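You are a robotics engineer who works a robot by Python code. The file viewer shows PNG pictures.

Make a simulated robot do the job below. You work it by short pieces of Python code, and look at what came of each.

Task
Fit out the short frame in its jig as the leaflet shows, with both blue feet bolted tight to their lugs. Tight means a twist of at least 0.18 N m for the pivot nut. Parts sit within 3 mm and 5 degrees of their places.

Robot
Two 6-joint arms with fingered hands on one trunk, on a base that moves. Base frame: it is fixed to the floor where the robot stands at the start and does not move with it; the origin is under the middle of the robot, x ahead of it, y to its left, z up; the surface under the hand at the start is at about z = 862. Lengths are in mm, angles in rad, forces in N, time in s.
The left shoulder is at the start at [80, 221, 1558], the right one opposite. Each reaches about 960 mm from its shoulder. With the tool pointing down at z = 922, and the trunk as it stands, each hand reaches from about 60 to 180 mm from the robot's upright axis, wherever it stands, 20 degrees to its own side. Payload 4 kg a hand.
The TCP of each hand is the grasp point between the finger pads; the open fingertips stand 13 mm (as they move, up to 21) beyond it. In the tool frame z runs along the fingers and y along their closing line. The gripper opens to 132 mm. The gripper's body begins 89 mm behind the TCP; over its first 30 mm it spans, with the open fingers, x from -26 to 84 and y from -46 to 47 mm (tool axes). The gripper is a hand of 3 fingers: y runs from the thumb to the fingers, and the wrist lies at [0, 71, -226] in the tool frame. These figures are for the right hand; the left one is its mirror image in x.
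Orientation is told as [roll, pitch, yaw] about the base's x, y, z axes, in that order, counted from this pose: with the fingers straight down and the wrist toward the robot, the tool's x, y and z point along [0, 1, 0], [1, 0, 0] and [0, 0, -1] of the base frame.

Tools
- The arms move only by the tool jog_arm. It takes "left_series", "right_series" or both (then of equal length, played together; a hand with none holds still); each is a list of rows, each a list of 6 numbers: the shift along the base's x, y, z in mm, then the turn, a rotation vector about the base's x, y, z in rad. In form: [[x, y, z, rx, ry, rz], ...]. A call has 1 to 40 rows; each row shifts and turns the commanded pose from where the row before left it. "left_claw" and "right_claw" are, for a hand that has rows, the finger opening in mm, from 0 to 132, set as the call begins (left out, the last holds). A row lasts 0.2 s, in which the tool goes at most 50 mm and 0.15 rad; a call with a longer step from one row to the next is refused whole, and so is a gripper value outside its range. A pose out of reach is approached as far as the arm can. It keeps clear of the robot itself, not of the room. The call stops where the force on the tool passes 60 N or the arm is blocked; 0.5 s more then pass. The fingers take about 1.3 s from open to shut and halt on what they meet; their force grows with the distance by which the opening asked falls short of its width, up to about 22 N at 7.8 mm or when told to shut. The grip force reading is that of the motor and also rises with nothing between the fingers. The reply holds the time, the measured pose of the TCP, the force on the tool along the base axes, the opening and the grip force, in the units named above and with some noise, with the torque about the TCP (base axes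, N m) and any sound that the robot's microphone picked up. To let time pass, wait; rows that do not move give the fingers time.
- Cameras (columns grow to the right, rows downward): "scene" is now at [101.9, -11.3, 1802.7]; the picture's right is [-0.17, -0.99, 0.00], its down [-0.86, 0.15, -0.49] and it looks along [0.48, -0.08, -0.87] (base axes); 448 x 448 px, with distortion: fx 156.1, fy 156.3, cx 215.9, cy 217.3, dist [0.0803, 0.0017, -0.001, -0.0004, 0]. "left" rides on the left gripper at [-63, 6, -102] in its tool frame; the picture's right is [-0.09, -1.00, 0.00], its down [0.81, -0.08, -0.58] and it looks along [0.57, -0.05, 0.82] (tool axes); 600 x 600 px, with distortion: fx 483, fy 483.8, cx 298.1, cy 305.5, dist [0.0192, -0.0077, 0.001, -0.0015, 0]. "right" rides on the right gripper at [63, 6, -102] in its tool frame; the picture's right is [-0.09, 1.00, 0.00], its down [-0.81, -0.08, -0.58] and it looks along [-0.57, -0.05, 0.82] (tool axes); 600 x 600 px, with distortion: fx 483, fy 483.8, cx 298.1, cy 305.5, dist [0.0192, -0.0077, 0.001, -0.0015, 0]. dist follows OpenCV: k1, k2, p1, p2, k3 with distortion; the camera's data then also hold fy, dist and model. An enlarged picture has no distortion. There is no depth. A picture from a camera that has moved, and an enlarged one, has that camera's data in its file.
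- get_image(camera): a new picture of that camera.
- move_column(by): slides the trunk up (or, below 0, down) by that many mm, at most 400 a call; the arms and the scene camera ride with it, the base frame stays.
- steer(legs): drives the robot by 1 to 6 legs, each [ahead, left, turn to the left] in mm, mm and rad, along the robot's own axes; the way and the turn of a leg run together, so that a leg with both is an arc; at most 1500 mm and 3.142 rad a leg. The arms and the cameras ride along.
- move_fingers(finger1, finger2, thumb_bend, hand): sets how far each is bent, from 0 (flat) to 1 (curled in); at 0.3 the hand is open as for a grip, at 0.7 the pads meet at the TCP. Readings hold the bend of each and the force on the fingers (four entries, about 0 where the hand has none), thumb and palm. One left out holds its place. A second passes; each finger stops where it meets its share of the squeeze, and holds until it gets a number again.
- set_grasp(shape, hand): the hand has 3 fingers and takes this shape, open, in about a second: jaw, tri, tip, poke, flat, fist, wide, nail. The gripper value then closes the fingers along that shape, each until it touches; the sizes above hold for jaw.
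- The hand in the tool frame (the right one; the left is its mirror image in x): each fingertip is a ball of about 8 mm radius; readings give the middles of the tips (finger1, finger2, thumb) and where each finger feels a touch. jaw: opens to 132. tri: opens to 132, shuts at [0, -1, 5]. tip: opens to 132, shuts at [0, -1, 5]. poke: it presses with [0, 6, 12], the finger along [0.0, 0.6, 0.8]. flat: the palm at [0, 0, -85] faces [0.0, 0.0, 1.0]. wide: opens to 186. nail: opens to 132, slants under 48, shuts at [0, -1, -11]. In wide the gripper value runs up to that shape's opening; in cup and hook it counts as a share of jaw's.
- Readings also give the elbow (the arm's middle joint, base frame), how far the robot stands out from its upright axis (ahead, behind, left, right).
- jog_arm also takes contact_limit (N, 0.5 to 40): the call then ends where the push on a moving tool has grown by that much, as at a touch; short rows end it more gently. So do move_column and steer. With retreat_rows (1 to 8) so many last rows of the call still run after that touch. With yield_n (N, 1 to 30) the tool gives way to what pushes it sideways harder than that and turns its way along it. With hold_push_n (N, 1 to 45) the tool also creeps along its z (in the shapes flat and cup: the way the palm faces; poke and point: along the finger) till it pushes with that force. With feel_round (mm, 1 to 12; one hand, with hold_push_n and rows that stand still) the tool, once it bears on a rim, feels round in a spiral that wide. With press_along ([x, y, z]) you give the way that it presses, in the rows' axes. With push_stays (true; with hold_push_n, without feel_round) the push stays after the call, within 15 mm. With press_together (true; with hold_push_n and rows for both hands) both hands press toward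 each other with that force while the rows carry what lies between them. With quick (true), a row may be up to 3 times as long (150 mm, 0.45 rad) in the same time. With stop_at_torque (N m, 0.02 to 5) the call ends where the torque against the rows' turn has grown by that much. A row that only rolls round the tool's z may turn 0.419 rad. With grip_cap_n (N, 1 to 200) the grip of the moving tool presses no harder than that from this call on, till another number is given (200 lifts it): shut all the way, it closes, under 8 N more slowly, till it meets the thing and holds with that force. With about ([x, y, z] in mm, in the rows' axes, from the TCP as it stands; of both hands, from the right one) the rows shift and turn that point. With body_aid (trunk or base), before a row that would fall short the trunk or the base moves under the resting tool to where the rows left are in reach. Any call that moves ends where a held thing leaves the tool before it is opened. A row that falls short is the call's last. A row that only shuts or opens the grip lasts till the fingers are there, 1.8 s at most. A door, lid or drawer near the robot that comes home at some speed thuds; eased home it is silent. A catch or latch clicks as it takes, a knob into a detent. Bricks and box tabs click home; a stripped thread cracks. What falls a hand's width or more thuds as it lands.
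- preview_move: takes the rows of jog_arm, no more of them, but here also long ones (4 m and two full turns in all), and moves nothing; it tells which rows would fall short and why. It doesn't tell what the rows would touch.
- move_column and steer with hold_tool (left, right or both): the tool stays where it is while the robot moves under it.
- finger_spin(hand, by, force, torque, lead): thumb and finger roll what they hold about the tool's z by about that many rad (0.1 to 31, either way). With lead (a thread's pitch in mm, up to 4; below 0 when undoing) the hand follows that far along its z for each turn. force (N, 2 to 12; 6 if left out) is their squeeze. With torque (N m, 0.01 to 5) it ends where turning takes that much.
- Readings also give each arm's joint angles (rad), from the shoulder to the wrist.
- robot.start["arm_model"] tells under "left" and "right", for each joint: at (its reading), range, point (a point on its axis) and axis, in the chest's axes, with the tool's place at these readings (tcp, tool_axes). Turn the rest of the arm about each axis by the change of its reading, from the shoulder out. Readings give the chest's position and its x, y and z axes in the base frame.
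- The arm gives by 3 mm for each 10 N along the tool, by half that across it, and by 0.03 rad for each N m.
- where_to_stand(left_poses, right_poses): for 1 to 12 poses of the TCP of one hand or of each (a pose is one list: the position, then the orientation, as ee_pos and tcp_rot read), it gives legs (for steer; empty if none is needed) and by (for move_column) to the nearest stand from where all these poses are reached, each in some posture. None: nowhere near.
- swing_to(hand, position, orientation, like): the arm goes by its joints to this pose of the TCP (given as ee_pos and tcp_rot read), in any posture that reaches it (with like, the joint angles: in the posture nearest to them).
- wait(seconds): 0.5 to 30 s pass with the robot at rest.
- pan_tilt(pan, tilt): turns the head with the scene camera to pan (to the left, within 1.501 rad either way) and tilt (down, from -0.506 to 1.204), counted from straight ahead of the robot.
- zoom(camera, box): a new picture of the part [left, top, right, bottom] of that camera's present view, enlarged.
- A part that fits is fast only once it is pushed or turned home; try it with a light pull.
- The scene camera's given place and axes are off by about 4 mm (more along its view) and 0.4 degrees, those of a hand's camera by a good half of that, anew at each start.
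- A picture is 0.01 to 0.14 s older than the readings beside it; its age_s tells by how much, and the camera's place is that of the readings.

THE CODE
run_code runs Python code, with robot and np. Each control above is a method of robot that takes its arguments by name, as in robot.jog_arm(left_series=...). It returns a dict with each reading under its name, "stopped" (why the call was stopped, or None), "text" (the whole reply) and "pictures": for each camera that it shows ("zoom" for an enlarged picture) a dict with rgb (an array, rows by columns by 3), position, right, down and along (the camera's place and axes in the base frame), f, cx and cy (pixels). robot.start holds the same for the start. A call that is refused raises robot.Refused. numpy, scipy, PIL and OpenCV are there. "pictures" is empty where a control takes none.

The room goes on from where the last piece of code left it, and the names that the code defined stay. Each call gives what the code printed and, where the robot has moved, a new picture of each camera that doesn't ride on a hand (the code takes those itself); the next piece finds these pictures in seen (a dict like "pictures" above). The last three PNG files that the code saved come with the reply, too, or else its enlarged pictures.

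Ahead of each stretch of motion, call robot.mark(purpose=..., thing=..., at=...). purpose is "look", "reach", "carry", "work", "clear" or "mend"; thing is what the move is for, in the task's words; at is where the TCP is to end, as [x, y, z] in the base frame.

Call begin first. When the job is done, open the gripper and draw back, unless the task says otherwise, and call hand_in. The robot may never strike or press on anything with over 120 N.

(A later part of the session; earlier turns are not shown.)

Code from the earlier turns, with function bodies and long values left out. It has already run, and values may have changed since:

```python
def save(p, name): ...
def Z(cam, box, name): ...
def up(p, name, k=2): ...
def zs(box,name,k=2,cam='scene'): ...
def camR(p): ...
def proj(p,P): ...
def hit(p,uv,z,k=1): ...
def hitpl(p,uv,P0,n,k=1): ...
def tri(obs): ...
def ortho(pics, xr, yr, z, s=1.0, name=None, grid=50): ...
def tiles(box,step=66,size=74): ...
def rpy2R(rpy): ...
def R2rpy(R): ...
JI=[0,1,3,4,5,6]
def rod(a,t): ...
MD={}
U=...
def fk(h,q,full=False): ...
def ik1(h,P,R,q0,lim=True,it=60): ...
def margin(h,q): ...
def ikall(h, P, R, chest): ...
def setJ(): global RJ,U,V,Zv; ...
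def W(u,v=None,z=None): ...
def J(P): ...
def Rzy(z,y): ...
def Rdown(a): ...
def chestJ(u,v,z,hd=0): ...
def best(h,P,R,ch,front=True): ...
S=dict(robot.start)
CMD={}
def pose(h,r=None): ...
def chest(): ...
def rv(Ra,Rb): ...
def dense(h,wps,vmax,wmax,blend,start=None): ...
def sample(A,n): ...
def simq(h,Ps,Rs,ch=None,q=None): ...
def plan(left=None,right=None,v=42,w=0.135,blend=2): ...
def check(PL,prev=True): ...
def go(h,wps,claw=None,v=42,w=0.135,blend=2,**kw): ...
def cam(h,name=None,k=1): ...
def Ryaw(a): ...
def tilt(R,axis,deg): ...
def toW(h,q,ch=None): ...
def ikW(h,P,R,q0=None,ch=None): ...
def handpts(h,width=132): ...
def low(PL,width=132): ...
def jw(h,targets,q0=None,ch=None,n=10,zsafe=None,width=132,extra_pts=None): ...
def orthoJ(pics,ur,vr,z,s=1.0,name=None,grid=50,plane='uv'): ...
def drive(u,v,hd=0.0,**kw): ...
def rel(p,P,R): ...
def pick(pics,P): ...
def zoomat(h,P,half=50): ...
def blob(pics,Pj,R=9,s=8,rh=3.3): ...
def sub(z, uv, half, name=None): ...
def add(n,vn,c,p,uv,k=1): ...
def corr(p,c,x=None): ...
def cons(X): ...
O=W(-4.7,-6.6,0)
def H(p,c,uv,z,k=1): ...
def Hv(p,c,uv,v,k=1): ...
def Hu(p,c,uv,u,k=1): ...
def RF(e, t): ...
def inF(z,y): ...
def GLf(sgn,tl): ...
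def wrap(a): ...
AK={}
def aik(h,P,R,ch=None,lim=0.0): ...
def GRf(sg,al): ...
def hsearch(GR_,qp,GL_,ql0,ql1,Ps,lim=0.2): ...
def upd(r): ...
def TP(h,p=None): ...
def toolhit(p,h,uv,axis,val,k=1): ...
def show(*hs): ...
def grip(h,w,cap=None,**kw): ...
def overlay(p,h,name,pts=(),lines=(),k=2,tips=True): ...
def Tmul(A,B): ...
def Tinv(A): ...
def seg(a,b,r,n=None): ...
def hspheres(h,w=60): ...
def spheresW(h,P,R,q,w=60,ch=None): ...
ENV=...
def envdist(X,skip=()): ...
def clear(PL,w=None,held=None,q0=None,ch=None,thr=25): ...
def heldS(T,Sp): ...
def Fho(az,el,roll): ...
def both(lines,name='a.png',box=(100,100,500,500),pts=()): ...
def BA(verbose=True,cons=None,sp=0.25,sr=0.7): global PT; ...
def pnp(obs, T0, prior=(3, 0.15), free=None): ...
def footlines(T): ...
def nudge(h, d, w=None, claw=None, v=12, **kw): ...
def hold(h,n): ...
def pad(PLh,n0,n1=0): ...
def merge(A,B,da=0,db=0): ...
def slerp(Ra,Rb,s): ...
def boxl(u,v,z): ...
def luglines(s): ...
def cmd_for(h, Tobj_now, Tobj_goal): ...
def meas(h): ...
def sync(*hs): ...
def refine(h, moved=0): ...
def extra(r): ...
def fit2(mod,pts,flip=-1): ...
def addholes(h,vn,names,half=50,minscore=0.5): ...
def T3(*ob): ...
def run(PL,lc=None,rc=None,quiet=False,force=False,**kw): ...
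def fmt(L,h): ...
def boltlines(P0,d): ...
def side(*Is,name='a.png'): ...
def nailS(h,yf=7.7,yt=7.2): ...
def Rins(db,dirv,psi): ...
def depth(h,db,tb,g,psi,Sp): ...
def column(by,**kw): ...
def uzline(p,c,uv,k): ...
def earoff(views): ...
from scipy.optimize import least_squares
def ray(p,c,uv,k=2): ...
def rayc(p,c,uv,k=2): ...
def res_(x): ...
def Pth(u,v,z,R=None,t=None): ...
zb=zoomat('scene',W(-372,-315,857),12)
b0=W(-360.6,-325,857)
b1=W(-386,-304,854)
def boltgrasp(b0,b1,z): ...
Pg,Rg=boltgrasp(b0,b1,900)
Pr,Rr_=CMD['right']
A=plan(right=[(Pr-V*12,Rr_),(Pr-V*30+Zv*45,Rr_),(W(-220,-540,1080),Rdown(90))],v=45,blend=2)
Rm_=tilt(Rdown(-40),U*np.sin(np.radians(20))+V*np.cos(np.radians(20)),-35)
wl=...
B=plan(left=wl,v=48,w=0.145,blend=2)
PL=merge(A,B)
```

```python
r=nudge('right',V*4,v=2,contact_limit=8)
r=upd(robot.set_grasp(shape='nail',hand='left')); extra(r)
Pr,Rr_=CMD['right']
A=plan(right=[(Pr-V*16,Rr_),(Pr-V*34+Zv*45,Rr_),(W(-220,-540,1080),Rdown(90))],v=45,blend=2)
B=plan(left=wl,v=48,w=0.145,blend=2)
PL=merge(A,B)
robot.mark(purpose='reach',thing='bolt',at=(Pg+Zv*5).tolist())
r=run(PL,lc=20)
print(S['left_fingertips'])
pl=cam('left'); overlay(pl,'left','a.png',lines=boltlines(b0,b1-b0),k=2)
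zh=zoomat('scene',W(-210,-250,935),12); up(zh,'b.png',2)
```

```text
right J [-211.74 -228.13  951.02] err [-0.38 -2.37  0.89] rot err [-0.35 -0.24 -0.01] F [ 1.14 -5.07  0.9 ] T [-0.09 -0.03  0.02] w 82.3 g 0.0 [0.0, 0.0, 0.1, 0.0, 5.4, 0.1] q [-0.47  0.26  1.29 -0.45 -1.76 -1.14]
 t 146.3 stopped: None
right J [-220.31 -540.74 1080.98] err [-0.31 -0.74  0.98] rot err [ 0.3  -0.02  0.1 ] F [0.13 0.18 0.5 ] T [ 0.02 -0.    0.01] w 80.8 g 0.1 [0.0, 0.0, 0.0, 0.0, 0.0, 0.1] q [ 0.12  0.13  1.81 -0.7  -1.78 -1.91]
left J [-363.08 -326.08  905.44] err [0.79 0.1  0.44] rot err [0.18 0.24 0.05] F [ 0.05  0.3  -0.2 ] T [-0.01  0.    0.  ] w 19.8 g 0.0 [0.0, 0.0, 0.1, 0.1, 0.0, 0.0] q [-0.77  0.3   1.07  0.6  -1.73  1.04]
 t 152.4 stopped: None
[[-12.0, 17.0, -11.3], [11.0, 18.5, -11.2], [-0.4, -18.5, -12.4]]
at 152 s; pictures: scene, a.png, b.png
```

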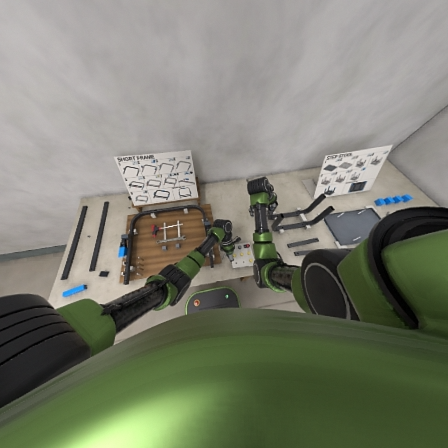

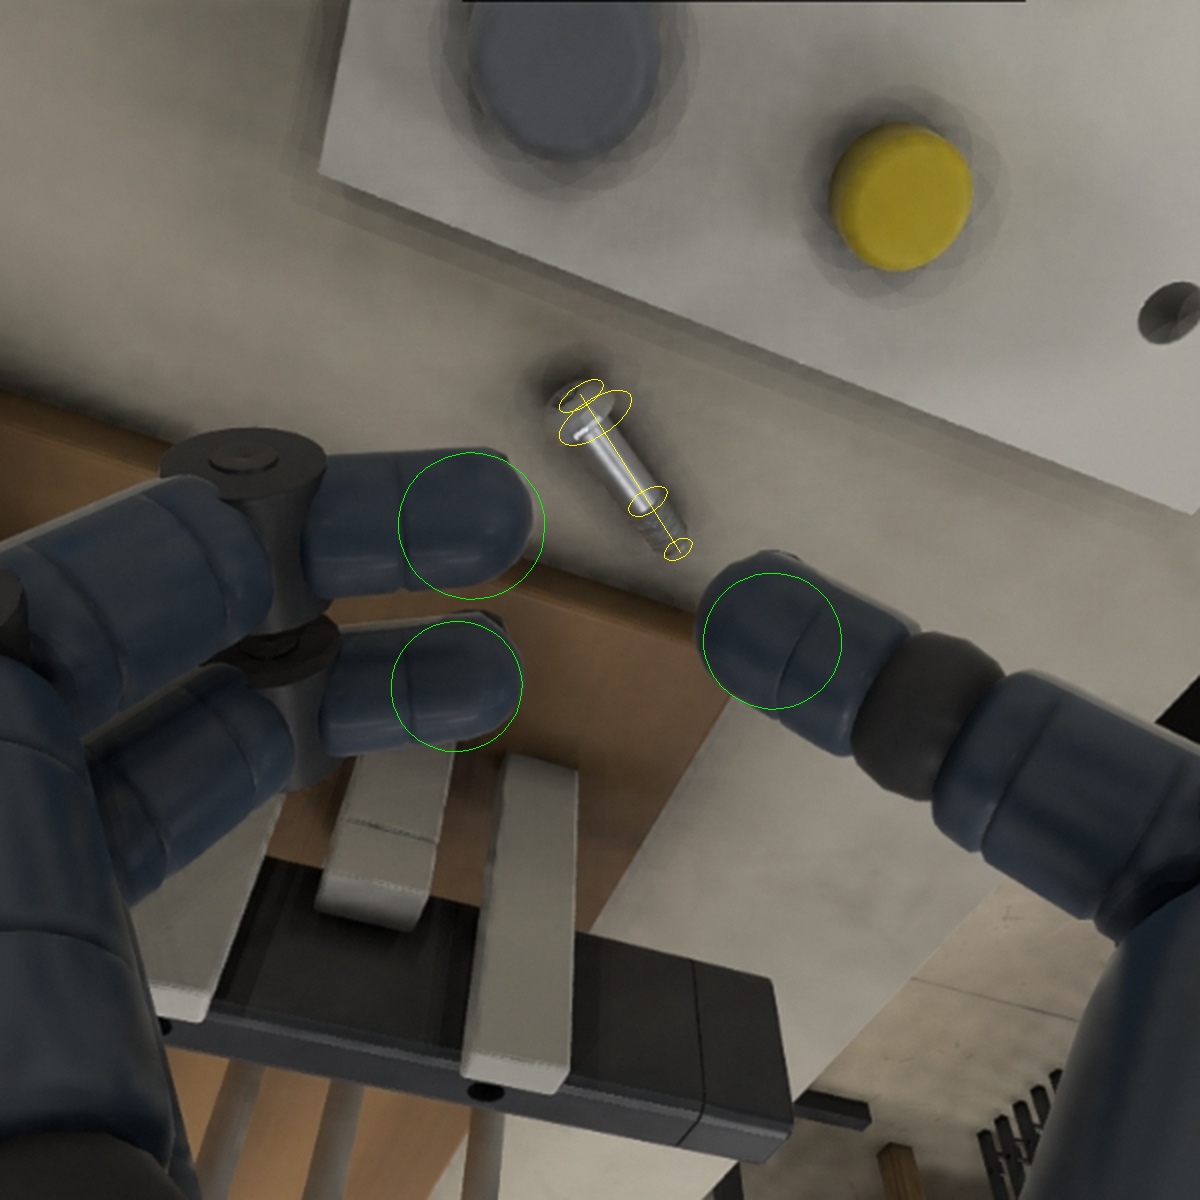

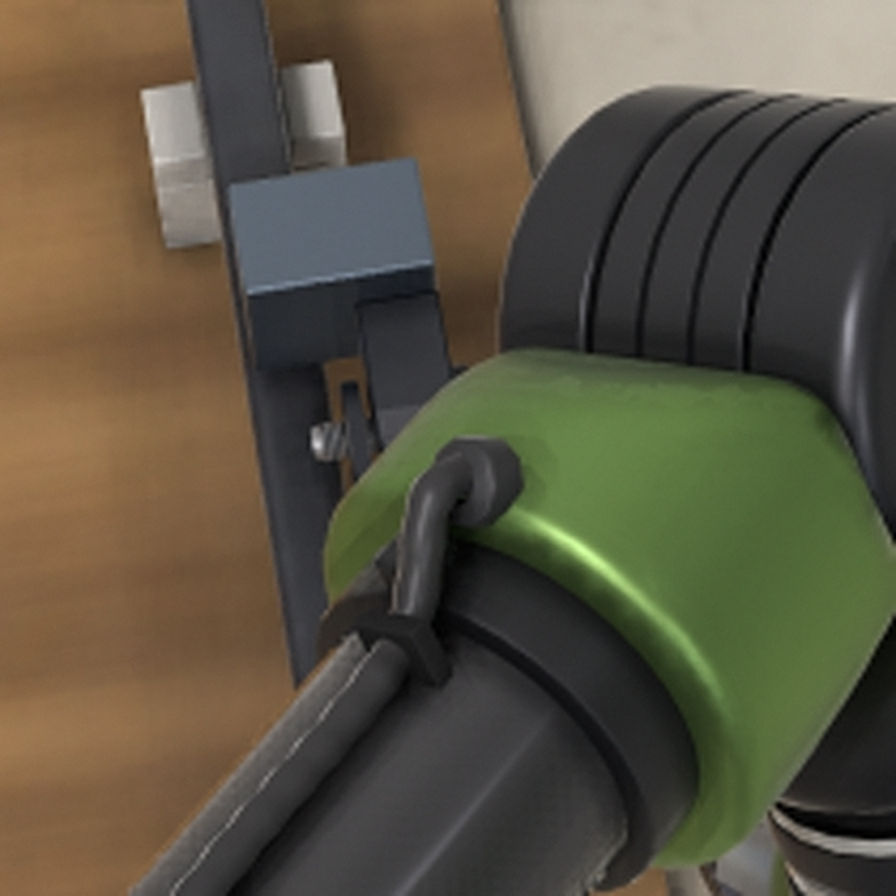

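```python
zb=robot.zoom(camera='left',box=[250,170,370,290])['pictures']['zoom']; overlay(zb,'left','a.png',lines=boltlines(b0,b1-b0),k=2,tips=False)
LEGV=dict(full=pl,z=robot.zoom(camera='left',box=[220,400,420,600])['pictures']['zoom']); up(LEGV['z'],'b.png',2)
TRAYV=dict(full=pl,z=robot.zoom(camera='left',box=[220,0,500,280])['pictures']['zoom'])
```

```text
at 152 s; pictures: a.png, b.png
```

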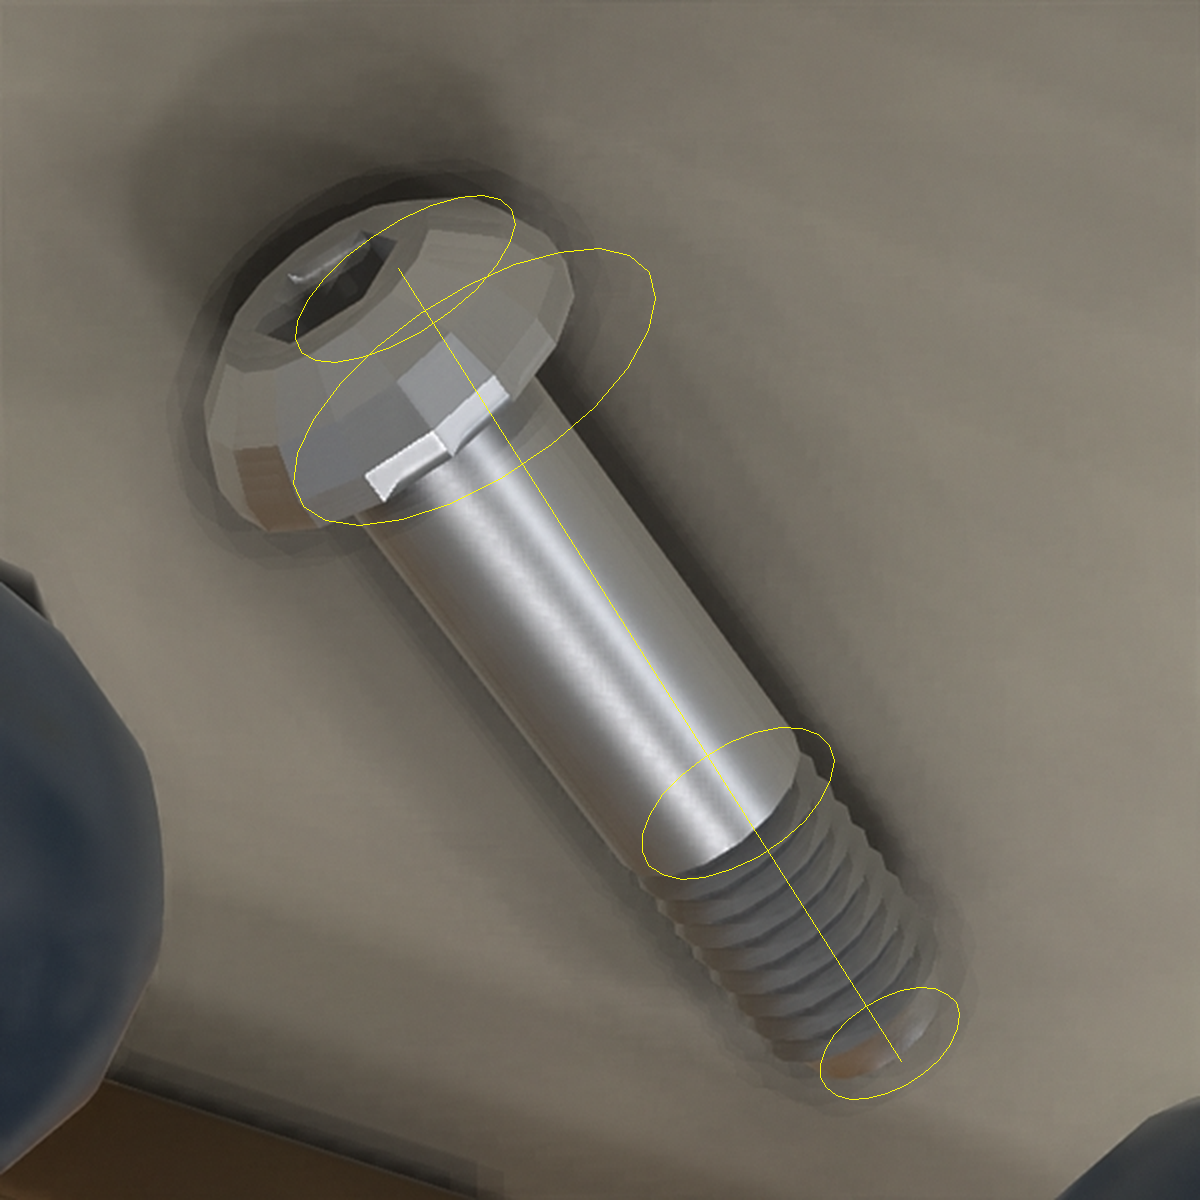

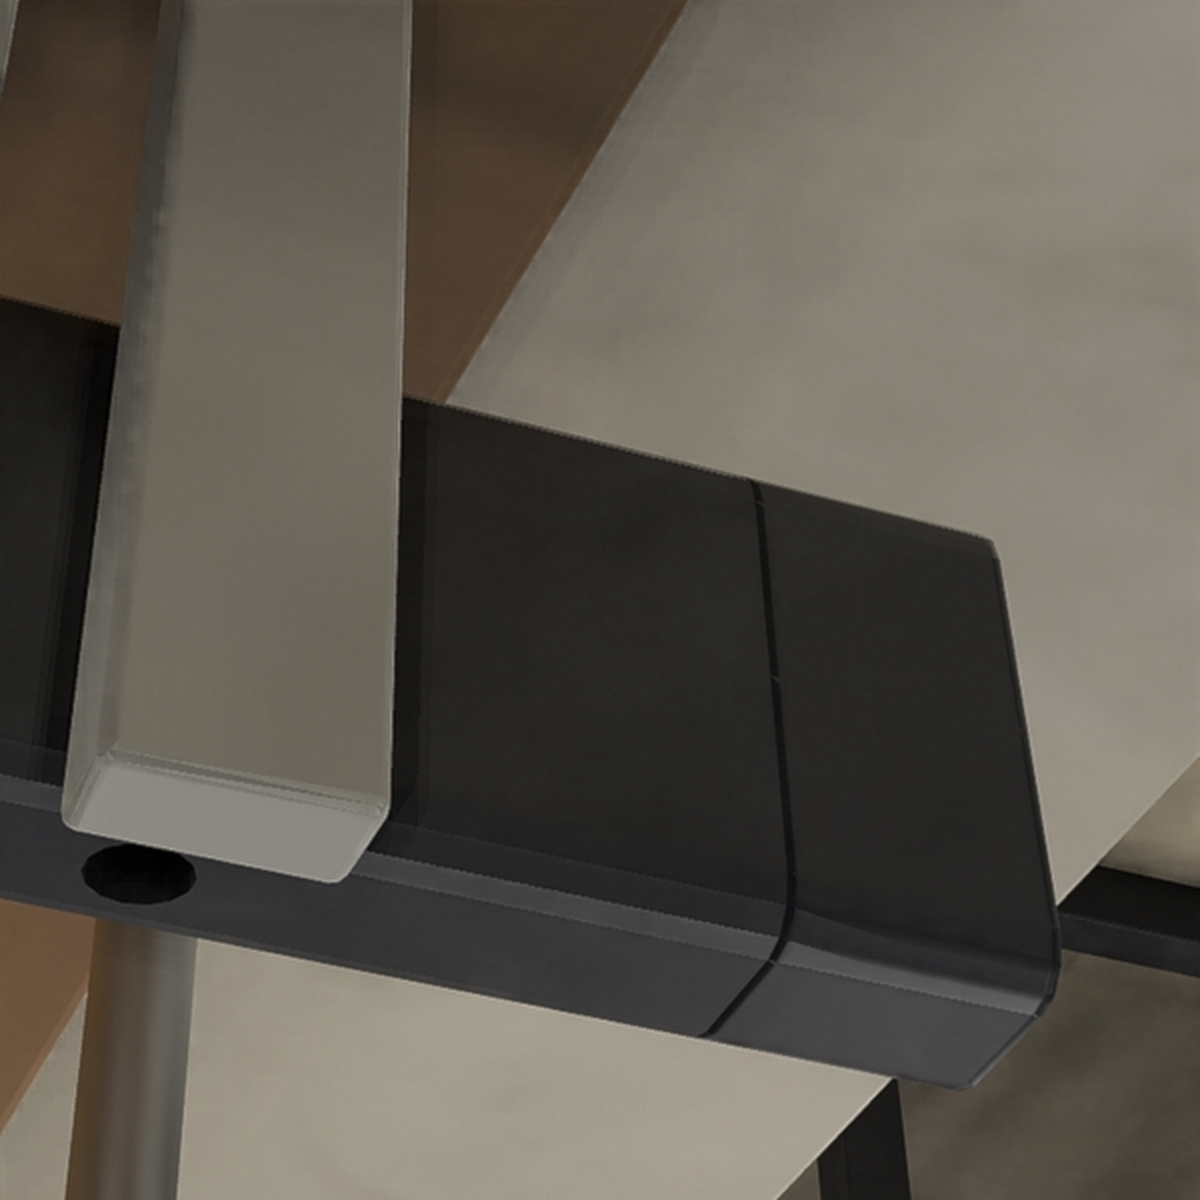

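```python
h0=H(zb,'left',(398,387),857,2); h1=H(zb,'left',(716,806),855,2); print(h0,h1,np.linalg.norm(h1-h0))
b0=W(*h0); dd=(h1-h0)/np.linalg.norm(h1-h0); b1=W(*(h0+32*dd))
overlay(zb,'left','a.png',lines=boltlines(b0,b1-b0),k=2,tips=False)
Pg,Rg=boltgrasp(b0,b1,849); print(J(Pg),np.degrees(np.arctan2(dd[1],dd[0])))
X=nailS('left',17.7,18.5); Xw=np.c_[X[:,:3]@Rg.T+Pg,X[:,3]]; Pj=J(Xw[:,:3]) if False else (Xw[:,:3]-O)@RJ
for nm,bx in dict(tray=[(-451,-314),(-490,-350),(0,874)],board=[(-408,32),(-288,288),(0,862.4)],stops=ENV['stopsR'],bump=[(-352,-324),(-389,-361),(0,891)]).items():
    bx=np.array(bx); print(nm,(np.linalg.norm(np.maximum(np.maximum(bx[:,0]-Pj,Pj-bx[:,1]),0),axis=1)-Xw[:,3]).min())
print(H(pl,'left',(322,172),874,2),H(pl,'left',(1190,512),874,2))
```

```text
[-358.29 -324.03  857.  ] [-374.97 -312.11  855.  ] 20.603370311552965
[-361.47 -325.43  849.  ] 144.45255321045497
tray 0.36654643744534177
board 3.2763179685608925
stops 33.960197807374925
bump 22.03071499403786
[-313.04 -350.99  874.  ] [-451.78 -351.08  874.  ]
at 152 s; pictures: a.png
```

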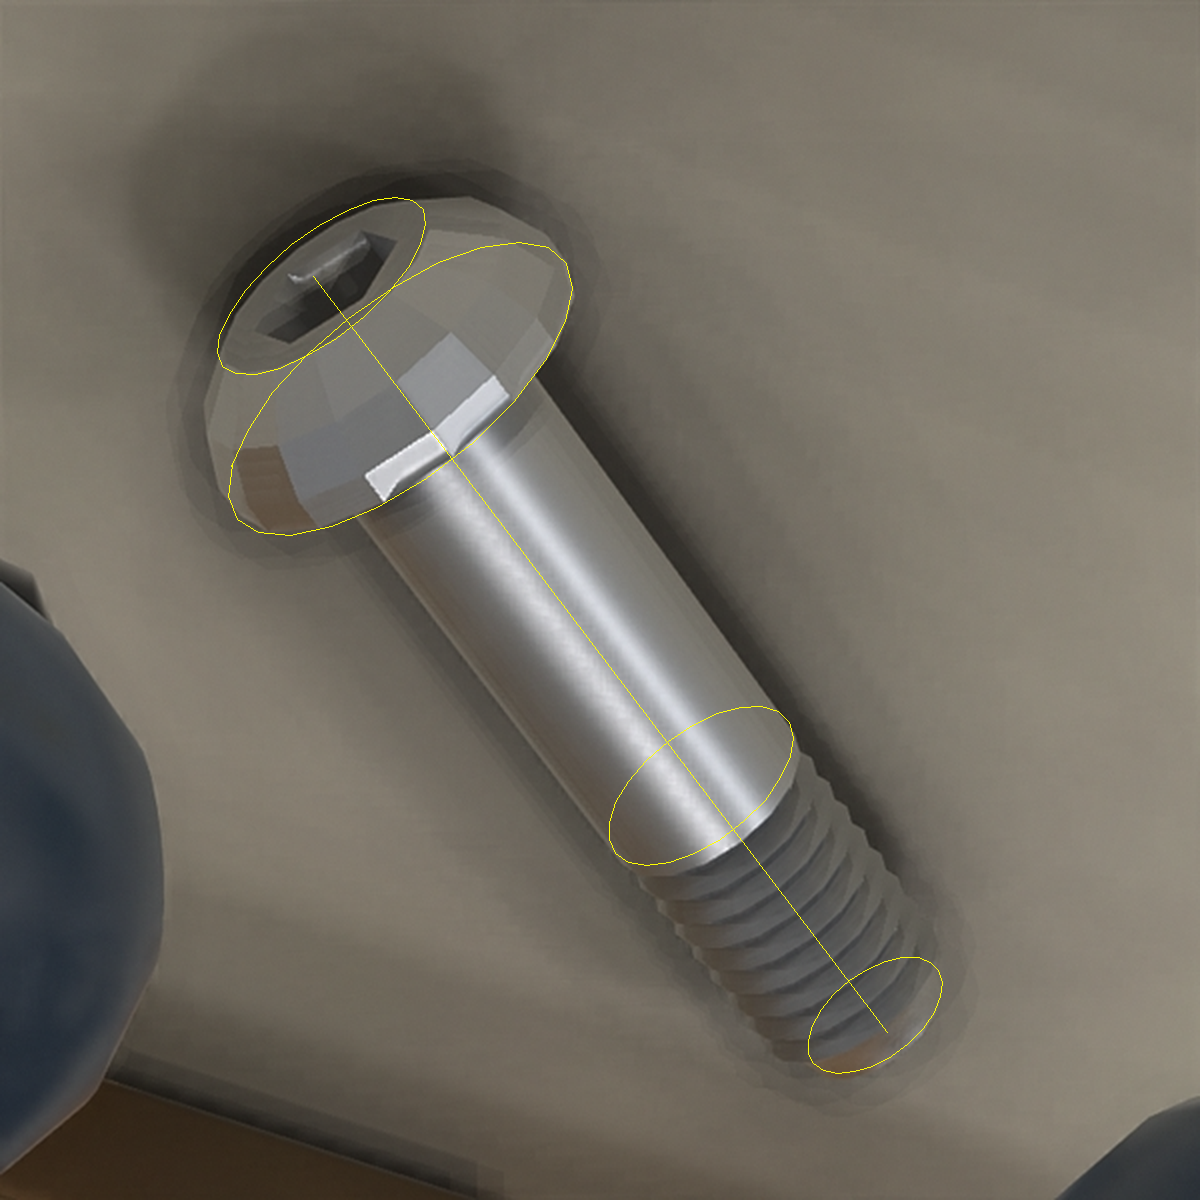

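```python
Rg=Rdown(17); dh_=(b1-b0); dh_[2]=0; dh_/=np.linalg.norm(dh_)
Pg=b0+7*dh_-Rg@np.array([6,-0.5,0]); Pg[2]=849
Xw=np.c_[X[:,:3]@Rg.T+Pg,X[:,3]]; Pj=(Xw[:,:3]-O)@RJ
for nm,bx in dict(tray=[(-451,-314),(-490,-351),(0,874)],board=[(-408,32),(-288,288),(0,862.4)]).items():
    bx=np.array(bx); print(nm,(np.linalg.norm(np.maximum(np.maximum(bx[:,0]-Pj,Pj-bx[:,1]),0),axis=1)-Xw[:,3]).min())
robot.mark(purpose='reach',thing='bolt',at=Pg.tolist())
r=go('left',[(Pg+Zv*35,Rg),(Pg+Zv*9,Rg)],v=20,blend=1.5)
pl=cam('left'); overlay(pl,'left','a.png',lines=boltlines(b0,b1-b0),k=2)
a_=toolhit(pl,'left',(0,0),2,0,2)
P,R=TP('left',pl); print('model bolt in tool',R.T@(b0-P),R.T@(b1-P))
```

```text
tray 3.221581840685884
board 5.120755340861871
left J [-363.41 -324.6   858.79] err [-1.65  0.95  0.79] rot err [-0.14 -0.06  0.04] F [ 1.05 -0.39 -0.2 ] T [-0.01  0.01 -0.03] w 19.8 g 0.0 [0.0, 0.1, 0.0, 0.0, 0.1, 0.0] q [-0.76  0.36  0.83  0.6  -1.58  0.94]
 t 153.9 stopped: None
model bolt in tool [-0.95  5.06  1.79] [ 24.36 -14.29   4.83]
at 154 s; pictures: scene, a.png
```

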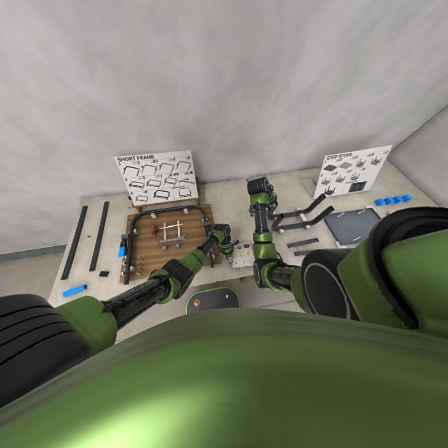

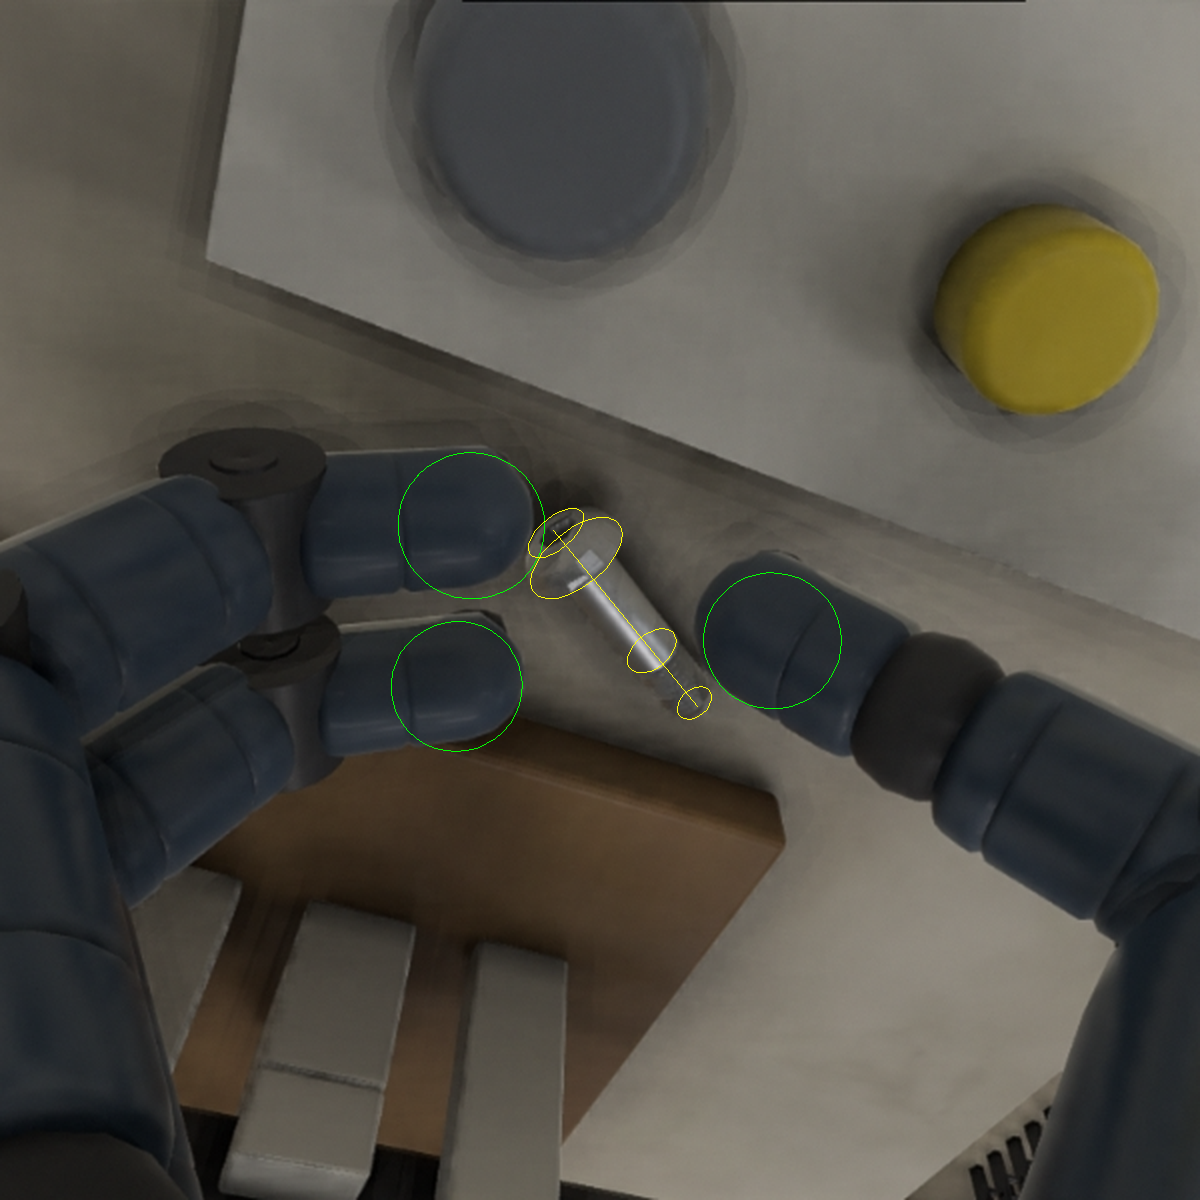

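```python
Pc,Rc=CMD['left']
P1=Pc+Rc@np.array([-1.3,0.8,0]); 
r=go('left',[(P1-Zv*4,Rc),(P1-Zv*13,Rc)],v=3,blend=0,contact_limit=3)
r=grip('left',0,cap=5,hold_push_n=3); sync('left')
pl1=cam('left')
robot.mark(purpose='carry',thing='bolt',at=W(-210.9,285,936).tolist())
r=nudge('left',Zv*32,v=8); print(S['left_fingertips'],S.get('left_touch'))
pl=cam('left'); side(pl1,pl,name='a.png')
zb=robot.zoom(camera='left',box=[210,220,390,400])['pictures']['zoom']; up(zb,'b.png',2)
```

```text
left J [-361.48 -325.69  848.66] err [-0.57  0.85 -0.32] rot err [-0.08  0.03  0.05] F [0.32 0.65 0.1 ] T [ 0.02 -0.01 -0.01] w 19.8 g 0.1 [0.1, 0.0, 0.0, 0.1, 0.9, 0.0] q [-0.76  0.39  0.75  0.6  -1.54  0.92]
 t 155.7 stopped: stopped in row 5 (left hand): the force on the tool changed by as much as was asked; the commanded pose now lies on the row's line, as far along as the tool got
   > stopped in row 5 (left hand): the force on the tool changed by as much as was asked; the commanded pose now lies on the row's line, as far along as the tool got
left J [-362.68 -326.67  847.1 ] err [-1.77 -0.13 -1.88] rot err [-0.07 -0.17  0.12] F [-0.91 -0.55  2.8 ] T [ 0.01 -0.01  0.01] w 0.2 g 5.7 [0.8, 2.7, 0.1, 0.0, 4.4, 0.0] q [-0.76  0.39  0.74  0.6  -1.53  0.91]
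 t 157.8 stopped: None
   tips [[-12.5, 7.0, -10.6], [11.8, 8.5, -11.4], [0.3, -7.5, -13.0]]
left J [-362.51 -326.81  877.57] err [-0.26  0.09 -1.93] rot err [-0.2   0.16  0.01] F [-0.03 -0.2   0.  ] T [-0.01  0.01  0.  ] w 0.2 g 3.4 [0.6, 2.2, 0.0, 0.0, 2.5, 0.0] q [-0.76  0.33  0.94  0.6  -1.64  0.99]
 t 159.0 stopped: None
[[-12.5, 7.0, -10.6], [11.8, 8.5, -11.4], [0.3, -7.5, -13.0]] [[-4.8, 3.9, -10.1], [7.3, 3.3, -7.6], [2.3, -2.0, -8.6]]
at 159 s; pictures: scene, a.png, b.png
```

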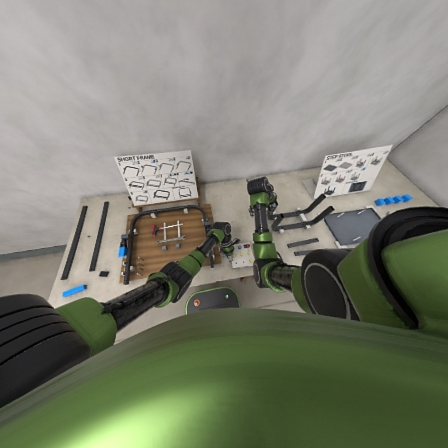

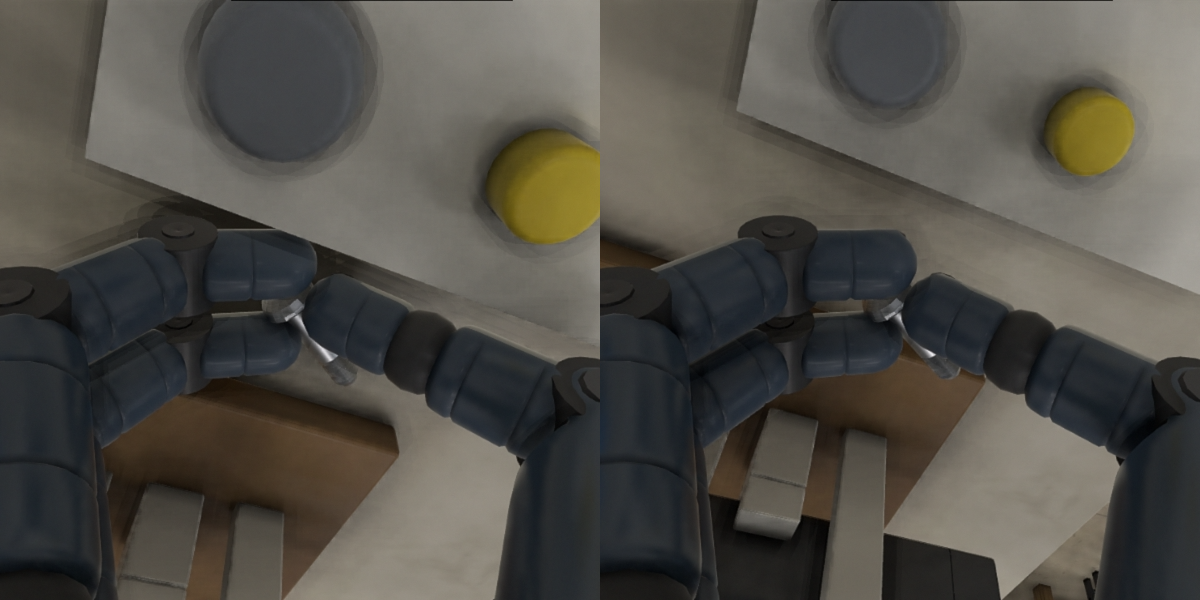

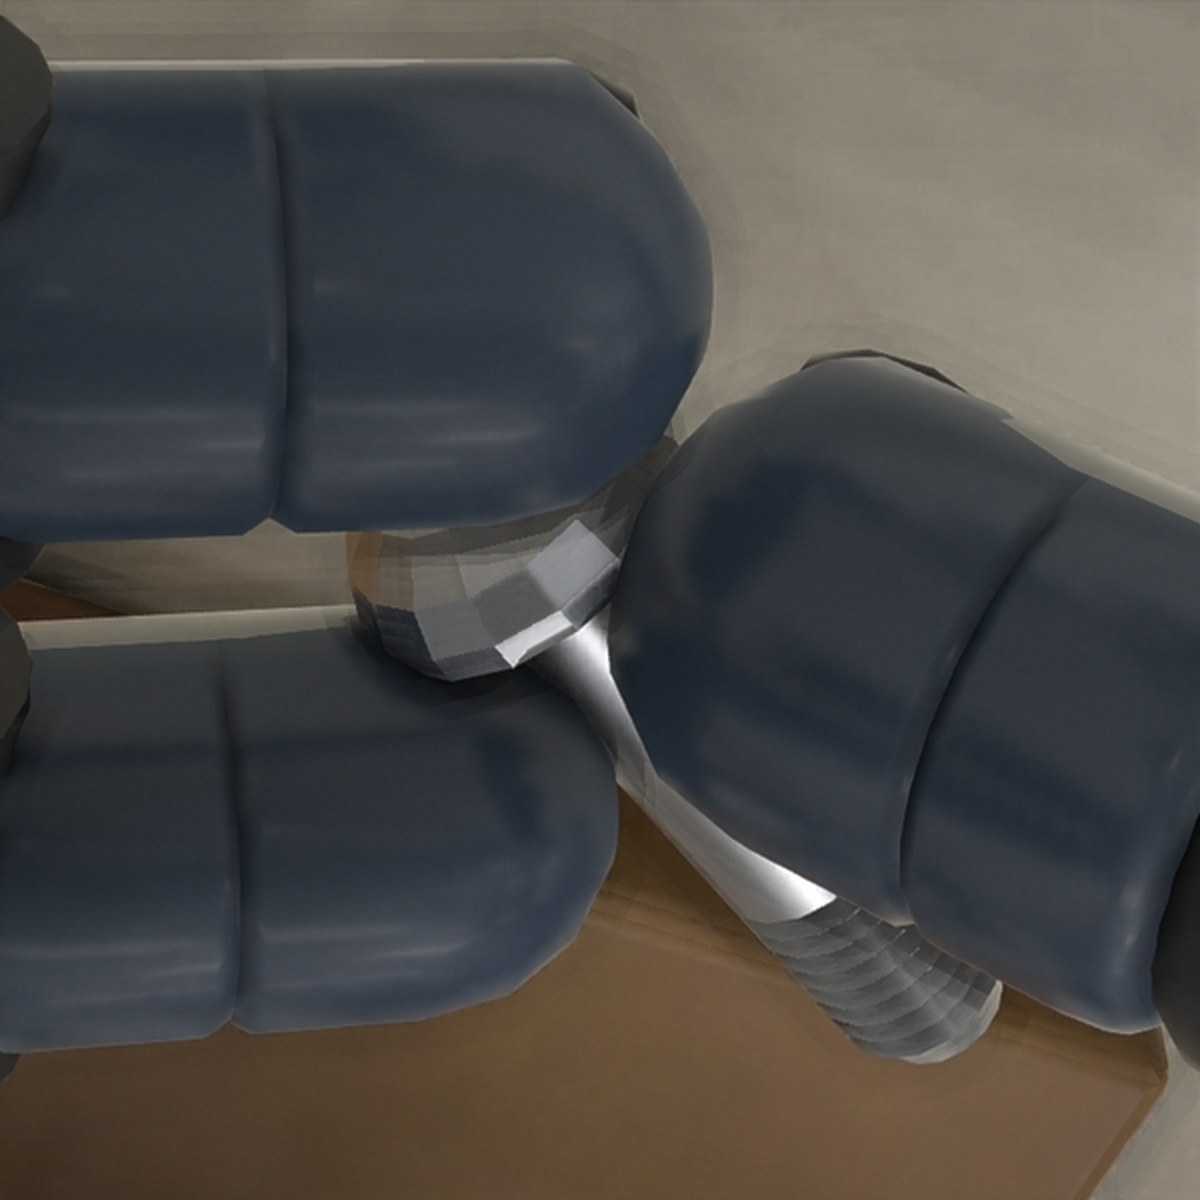

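```python
def fitbolt(zb,h,feat,x0,k=2,prior=None):
    # x = head underside centre (tool), azimuth, elevation
    P,R=TP(h,zb); q=corr(zb,h)
    def geo(x):
        d=np.array([np.cos(x[4])*np.cos(x[3]),np.cos(x[4])*np.sin(x[3]),np.sin(x[4])]); return P+R@x[:3],R@d,d
    def res(x):
        C,d,_=geo(x); a=np.cross(d,[0.1,0.2,1]); a/=np.linalg.norm(a); b=np.cross(d,a); out=[]; t=np.linspace(0,6.2832,720)
        for kind,s,r_,pts in feat:
            if kind=='c':
                uv=(proj(q,C+d*s+r_*(np.outer(np.cos(t),a)+np.outer(np.sin(t),b)))+0.5)*k-0.5
                out+=[np.linalg.norm(uv-p,axis=1).min()/3 for p in pts]
            else:
                for p in pts:
                    o,e=rayc(zb,h,p,k); n=np.cross(e,d); n/=np.linalg.norm(n); out.append((abs((C-o)@n)-r_)/0.12)
        if prior: out+=list((x-np.array(x0))/np.array(prior))
        return out
    f=least_squares(res,x0,x_scale=[1,1,1,.05,.05],diff_step=1e-3); C,d,dt=geo(f.x); print('head',f.x[:3],'dir',dt,'tip',f.x[:3]+32.5*dt,np.round(f.fun,1))
    return f.x[:3],dt,C,d
feat=[('c',0,7,[(455,680),(513,667),(578,627),(620,590)]),('c',20.3,3.9,[(750,917),(800,918),(837,896)]),('c',32.5,2.9,[(925,1060),(975,1040),(1001,995)]),('l',0,3.9,[(618,783),(745,917),(845,1035)])]
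hb_,db_,C_,d_=fitbolt(zb,'left',feat,[-0.3,3.4,-8.6,-0.6,0.2],prior=[1.5,1.5,1.5,.3,.3])
overlay(zb,'left','a.png',lines=boltlines(C_,d_),k=2,tips=False)
zh=zoomat('scene',C_,12); overlay(zh,'scene','b.png',lines=boltlines(C_,d_),k=2)
```

```text
head [-0.93  4.53 -7.28] dir [ 0.79 -0.6   0.13] tip [ 24.67 -15.01  -2.9 ] [ 0.3  0.6  0.5  0.6  0.3  0.9  0.2  0.1  0.1  0.7 -0.2 -1.3  0.8 -0.4  0.8  0.9 -0.2 -0.2]
at 159 s; pictures: a.png, b.png
```

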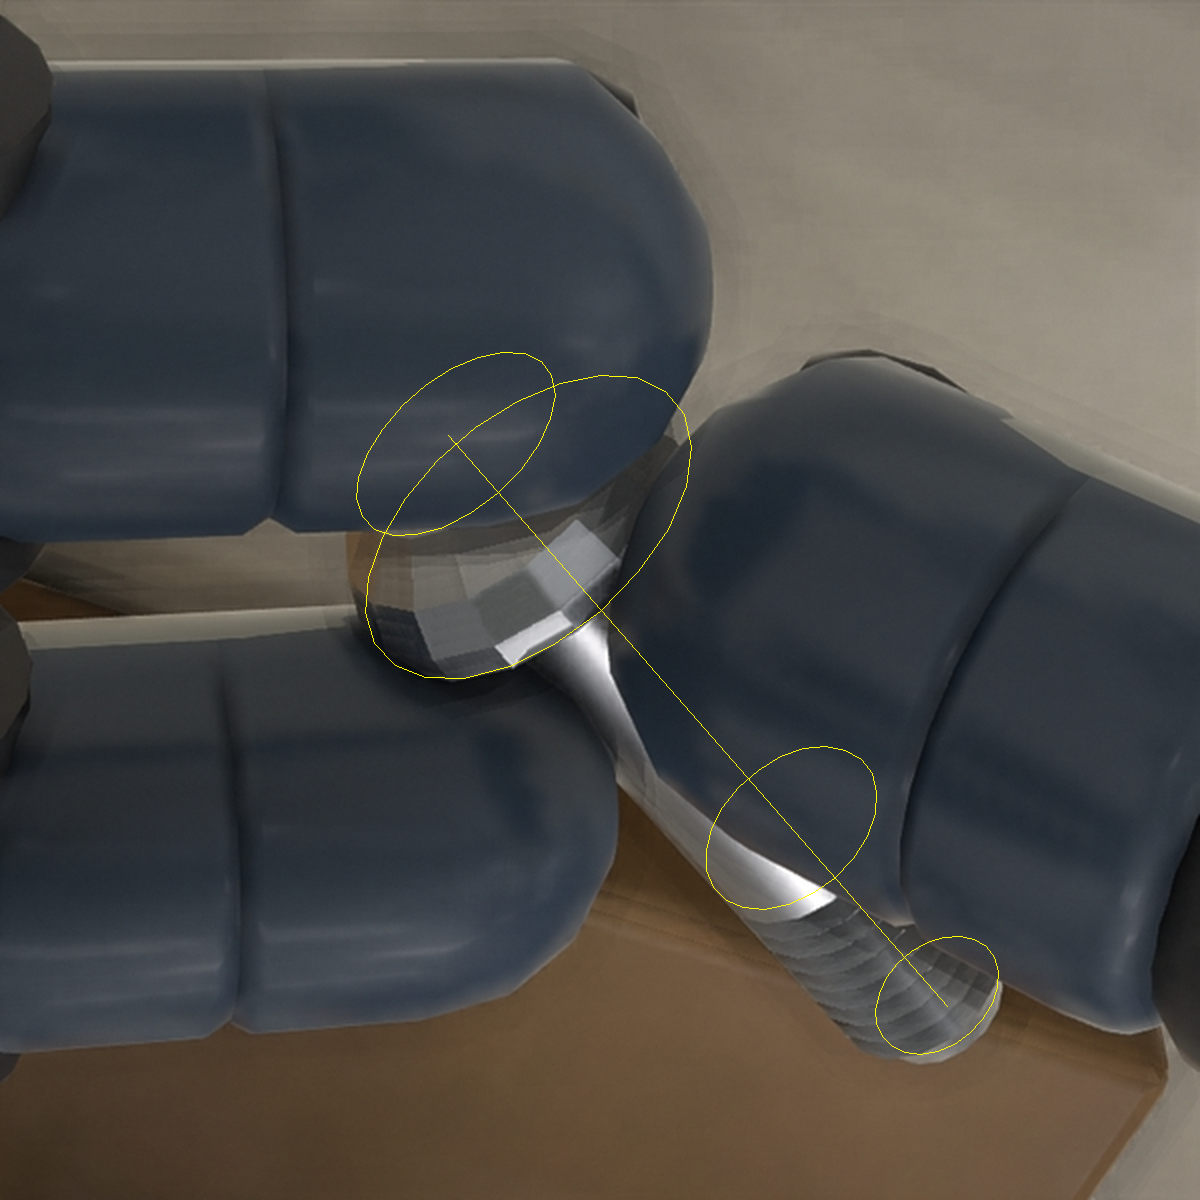

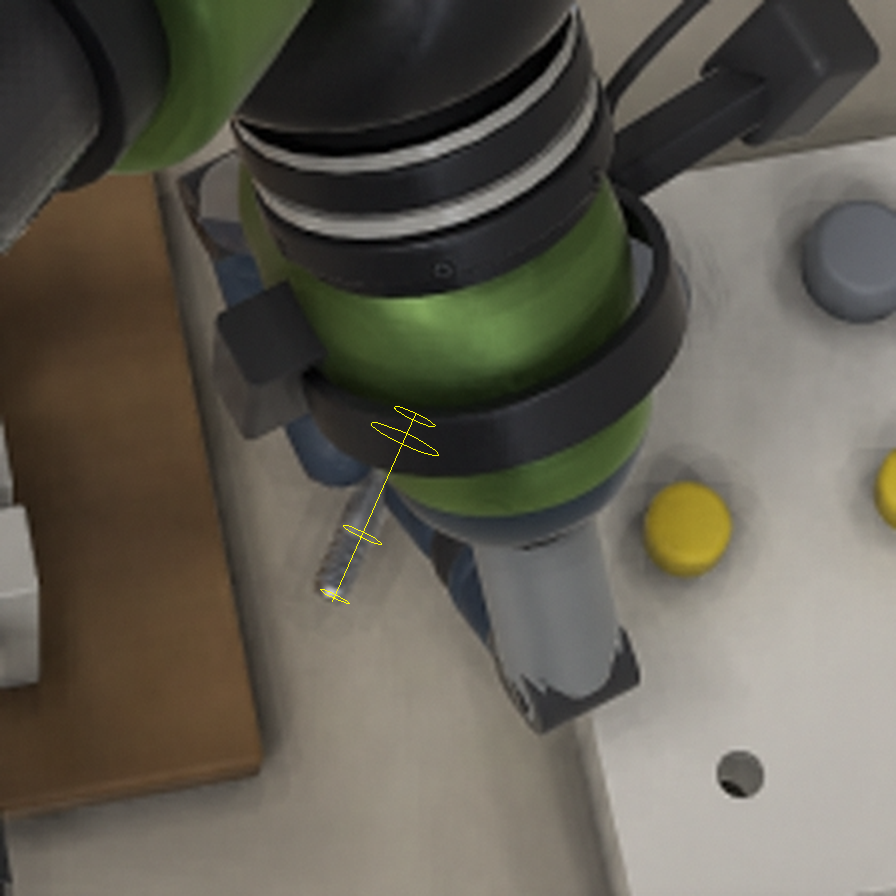

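```python
hbL,dbL=hb_.copy(),db_.copy(); tbL=hbL+32.5*dbL
SpL=nailS('left',7.8,7.5)
for psi in range(-70,71,10):
    dep,k,P,R=depth('left',dbL,tbL,1,psi,SpL); y=R[:,1]@RJ; print(psi,dep,k,'z',R[:,2]@RJ,'y',y,'wrist',J(P+R@np.array([0,71,-226])))
a=AK['left']; print(np.linalg.norm(a['el']-a['sh']),np.linalg.norm(a['wr']-a['el']),a['sh'],a['wt']); print(MD['left']['rng'],MD['right']['rng'])
```

```text
-70 16.0 earL z [ 0.93 -0.13 -0.34] y [-0.2   0.6  -0.78] wrist [-427.81  351.7   958.11]
-60 16.0 earL z [ 0.86 -0.13 -0.5 ] y [-0.33  0.6  -0.73] wrist [-420.68  351.7   995.44]
-50 16.0 earL z [ 0.76 -0.13 -0.64] y [-0.45  0.6  -0.66] wrist [-407.17  351.7  1030.97]
-40 16.0 earL z [ 0.64 -0.13 -0.76] y [-0.56  0.6  -0.57] wrist [-387.7   351.7  1063.61]
-30 15.0 earL z [ 0.5  -0.13 -0.86] y [-0.65  0.6  -0.47] wrist [-362.85  352.7  1092.37]
-20 15.0 earL z [ 0.34 -0.13 -0.93] y [-0.72  0.6  -0.35] wrist [-333.39  352.7  1116.38]
-10 12.0 boxL z [ 0.17 -0.13 -0.98] y [-0.77  0.6  -0.22] wrist [-300.21  355.7  1134.91]
0 9.0 boxL z [ 0.   -0.13 -0.99] y [-0.8   0.6  -0.08] wrist [-264.31  358.7  1147.39]
10 4.0 boxL z [-0.17 -0.13 -0.98] y [-0.8   0.6   0.06] wrist [-226.79  363.7  1153.46]
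20 1.0 boxL z [-0.34 -0.13 -0.93] y [-0.78  0.6   0.2 ] wrist [-188.79  366.7  1152.91]
30 3.0 boxL z [-0.5  -0.13 -0.86] y [-0.73  0.6   0.33] wrist [-151.46  364.7  1145.78]
40 3.0 boxL z [-0.64 -0.13 -0.76] y [-0.66  0.6   0.45] wrist [-115.93  364.7  1132.27]
50 3.0 boxL z [-0.76 -0.13 -0.64] y [-0.57  0.6   0.56] wrist [ -83.29  364.7  1112.8 ]
60 2.0 boxL z [-0.86 -0.13 -0.5 ] y [-0.47  0.6   0.65] wrist [ -54.53  365.7  1087.95]
70 7.0 boxL z [-0.93 -0.13 -0.34] y [-0.35  0.6   0.72] wrist [ -30.52  360.7  1058.49]
376.8931280880563 344.0583962062794 [ 74.4 220.8   0.4] [   0.07   70.64 -225.62]
[[-1.87  1.87]
 [-1.15  2.16]
 [ 0.    0.  ]
 [ 0.03  2.57]
 [-2.86  2.86]
 [-2.01  2.01]
 [-3.    3.  ]] [[-1.87  1.87]
 [-1.15  2.16]
 [ 0.    0.  ]
 [ 0.03  2.57]
 [-2.86  2.86]
 [-2.01  2.01]
 [-3.    3.  ]]
at 159 s; pictures: none, as the robot has not moved
```

```python
def sol(h,P,R,ch):
    L=aik(h,P,R,ch); return [np.round(q[JI],2).tolist()+['m%.2f'%margin(h,q)] for q in L]
def Rnut(g,roll):  # g=+1 left lug (right hand), -1 right lug (left hand)
    return Rzy([0,g,0],[-np.cos(np.radians(roll)),0,np.sin(np.radians(roll))])
Ri=Rins(dbL,-1,-28); Pi=W(-210.9,266.5-14,936)-Ri@tbL
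RpL=tilt(tilt(Rdown(-90),U,-12),V,-20); PpL=W(-210.9,279,936)-RpL@np.array([0,-49,5])
for ch_ in [(-600,200,1440),(-560,200,1480),(-640,200,1400),(-600,200,1585)]:
    ch=chestJ(*ch_); print('STAND',ch_)
    print('  ins',sol('left',Pi,Ri,ch)); print('  push',sol('left',PpL,RpL,ch))
    print('  present',sol('right',W(-210.9,232,936),Rnut(1,42),ch))
    for a in (150,180,210,240): print('  nutfar',a,sol('right',W(90,288,849),Rdown(a),ch))
    print('  nutA R',sol('right',W(-93,508,849),Rdown(230),ch))
    print('  nutA L',sol('left',W(-93,508,849),Rdown(180),ch))
    print('  wrench R',sol('right',W(-210,0,895),Rdown(180),ch))
z1=zoomat('scene',W(90,288,855),8); z2=zoomat('scene',W(-93,508,855),8); side(z1,z2,name='a.png')
```

```text
STAND (-600, 200, 1440)
  ins [[-0.38, -0.55, 2.22, -2.81, 0.53, -0.57, 'm0.05'], [-0.38, -0.55, 2.22, 0.33, -0.53, 2.57, 'm0.35']]
  push []
  present [[-0.1, -0.29, 1.71, -2.02, 0.91, 0.77, 'm0.84'], [-0.1, -0.29, 1.71, 1.12, -0.91, -2.37, 'm0.63']]
  nutfar 150 []
  nutfar 180 []
  nutfar 210 []
  nutfar 240 []
  nutA R []
  nutA L [[0.24, -0.03, 1.74, 0.18, -1.03, 2.87, 'm0.13']]
  wrench R []
STAND (-560, 200, 1480)
  ins [[-0.48, -0.64, 2.15, 0.21, -0.34, 2.7, 'm0.30']]
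  push [[-0.84, -0.25, 2.11, 2.52, 1.97, 2.28, 'm0.04'], [-0.84, -0.25, 2.11, -0.62, -1.97, -0.86, 'm0.04']]
  present [[-0.12, -0.36, 1.64, -1.92, 0.84, 0.61, 'm0.80'], [-0.12, -0.36, 1.64, 1.22, -0.84, -2.53, 'm0.47']]
  nutfar 150 []
  nutfar 180 [[-0.55, 0.77, 0.4, 2.55, 0.65, 0.93, 'm0.31'], [-0.55, 0.77, 0.4, -0.59, -0.65, -2.21, 'm0.37']]
  nutfar 210 []
  nutfar 240 [[-0.43, 0.81, 0.33, -2.48, 0.65, -1.05, 'm0.30'], [-0.43, 0.81, 0.33, 0.66, -0.65, 2.09, 'm0.30']]
  nutA R []
  nutA L [[0.26, -0.13, 1.72, 0.21, -0.93, 2.81, 'm0.19']]
  wrench R []
STAND (-640, 200, 1400)
  ins [[-0.31, -0.43, 2.27, -2.79, 0.71, -0.58, 'm0.08'], [-0.31, -0.43, 2.27, 0.35, -0.7, 2.56, 'm0.30']]
  push []
  present [[-0.09, -0.21, 1.76, -2.1, 0.99, 0.91, 'm0.76'], [-0.09, -0.21, 1.76, 1.04, -0.99, -2.24, 'm0.77']]
  nutfar 150 []
  nutfar 180 []
  nutfar 210 []
  nutfar 240 []
  nutA R []
  nutA L [[0.21, 0.08, 1.72, 0.15, -1.13, 2.91, 'm0.09']]
  wrench R []
STAND (-600, 200, 1585)
  ins [[-0.38, -0.47, 1.74, -2.13, 0.19, -1.28, 'm0.68'], [-0.38, -0.47, 1.74, 1.01, -0.19, 1.86, 'm0.68']]
  push [[-0.74, -0.19, 1.75, 2.56, 1.67, 2.37, 'm0.31'], [-0.74, -0.19, 1.75, -0.59, -1.67, -0.77, 'm0.34']]
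  present [[-0.1, -0.1, 1.06, -1.63, 0.79, 0.18, 'm1.02'], [-0.1, -0.1, 1.06, 1.51, -0.79, -2.96, 'm0.04']]
  nutfar 150 []
  nutfar 180 []
  nutfar 210 []
  nutfar 240 []
  nutA R []
  nutA L [[0.24, 0.05, 1.22, 0.27, -0.6, 2.74, 'm0.27']]
  wrench R []
at 159 s; pictures: a.png
```

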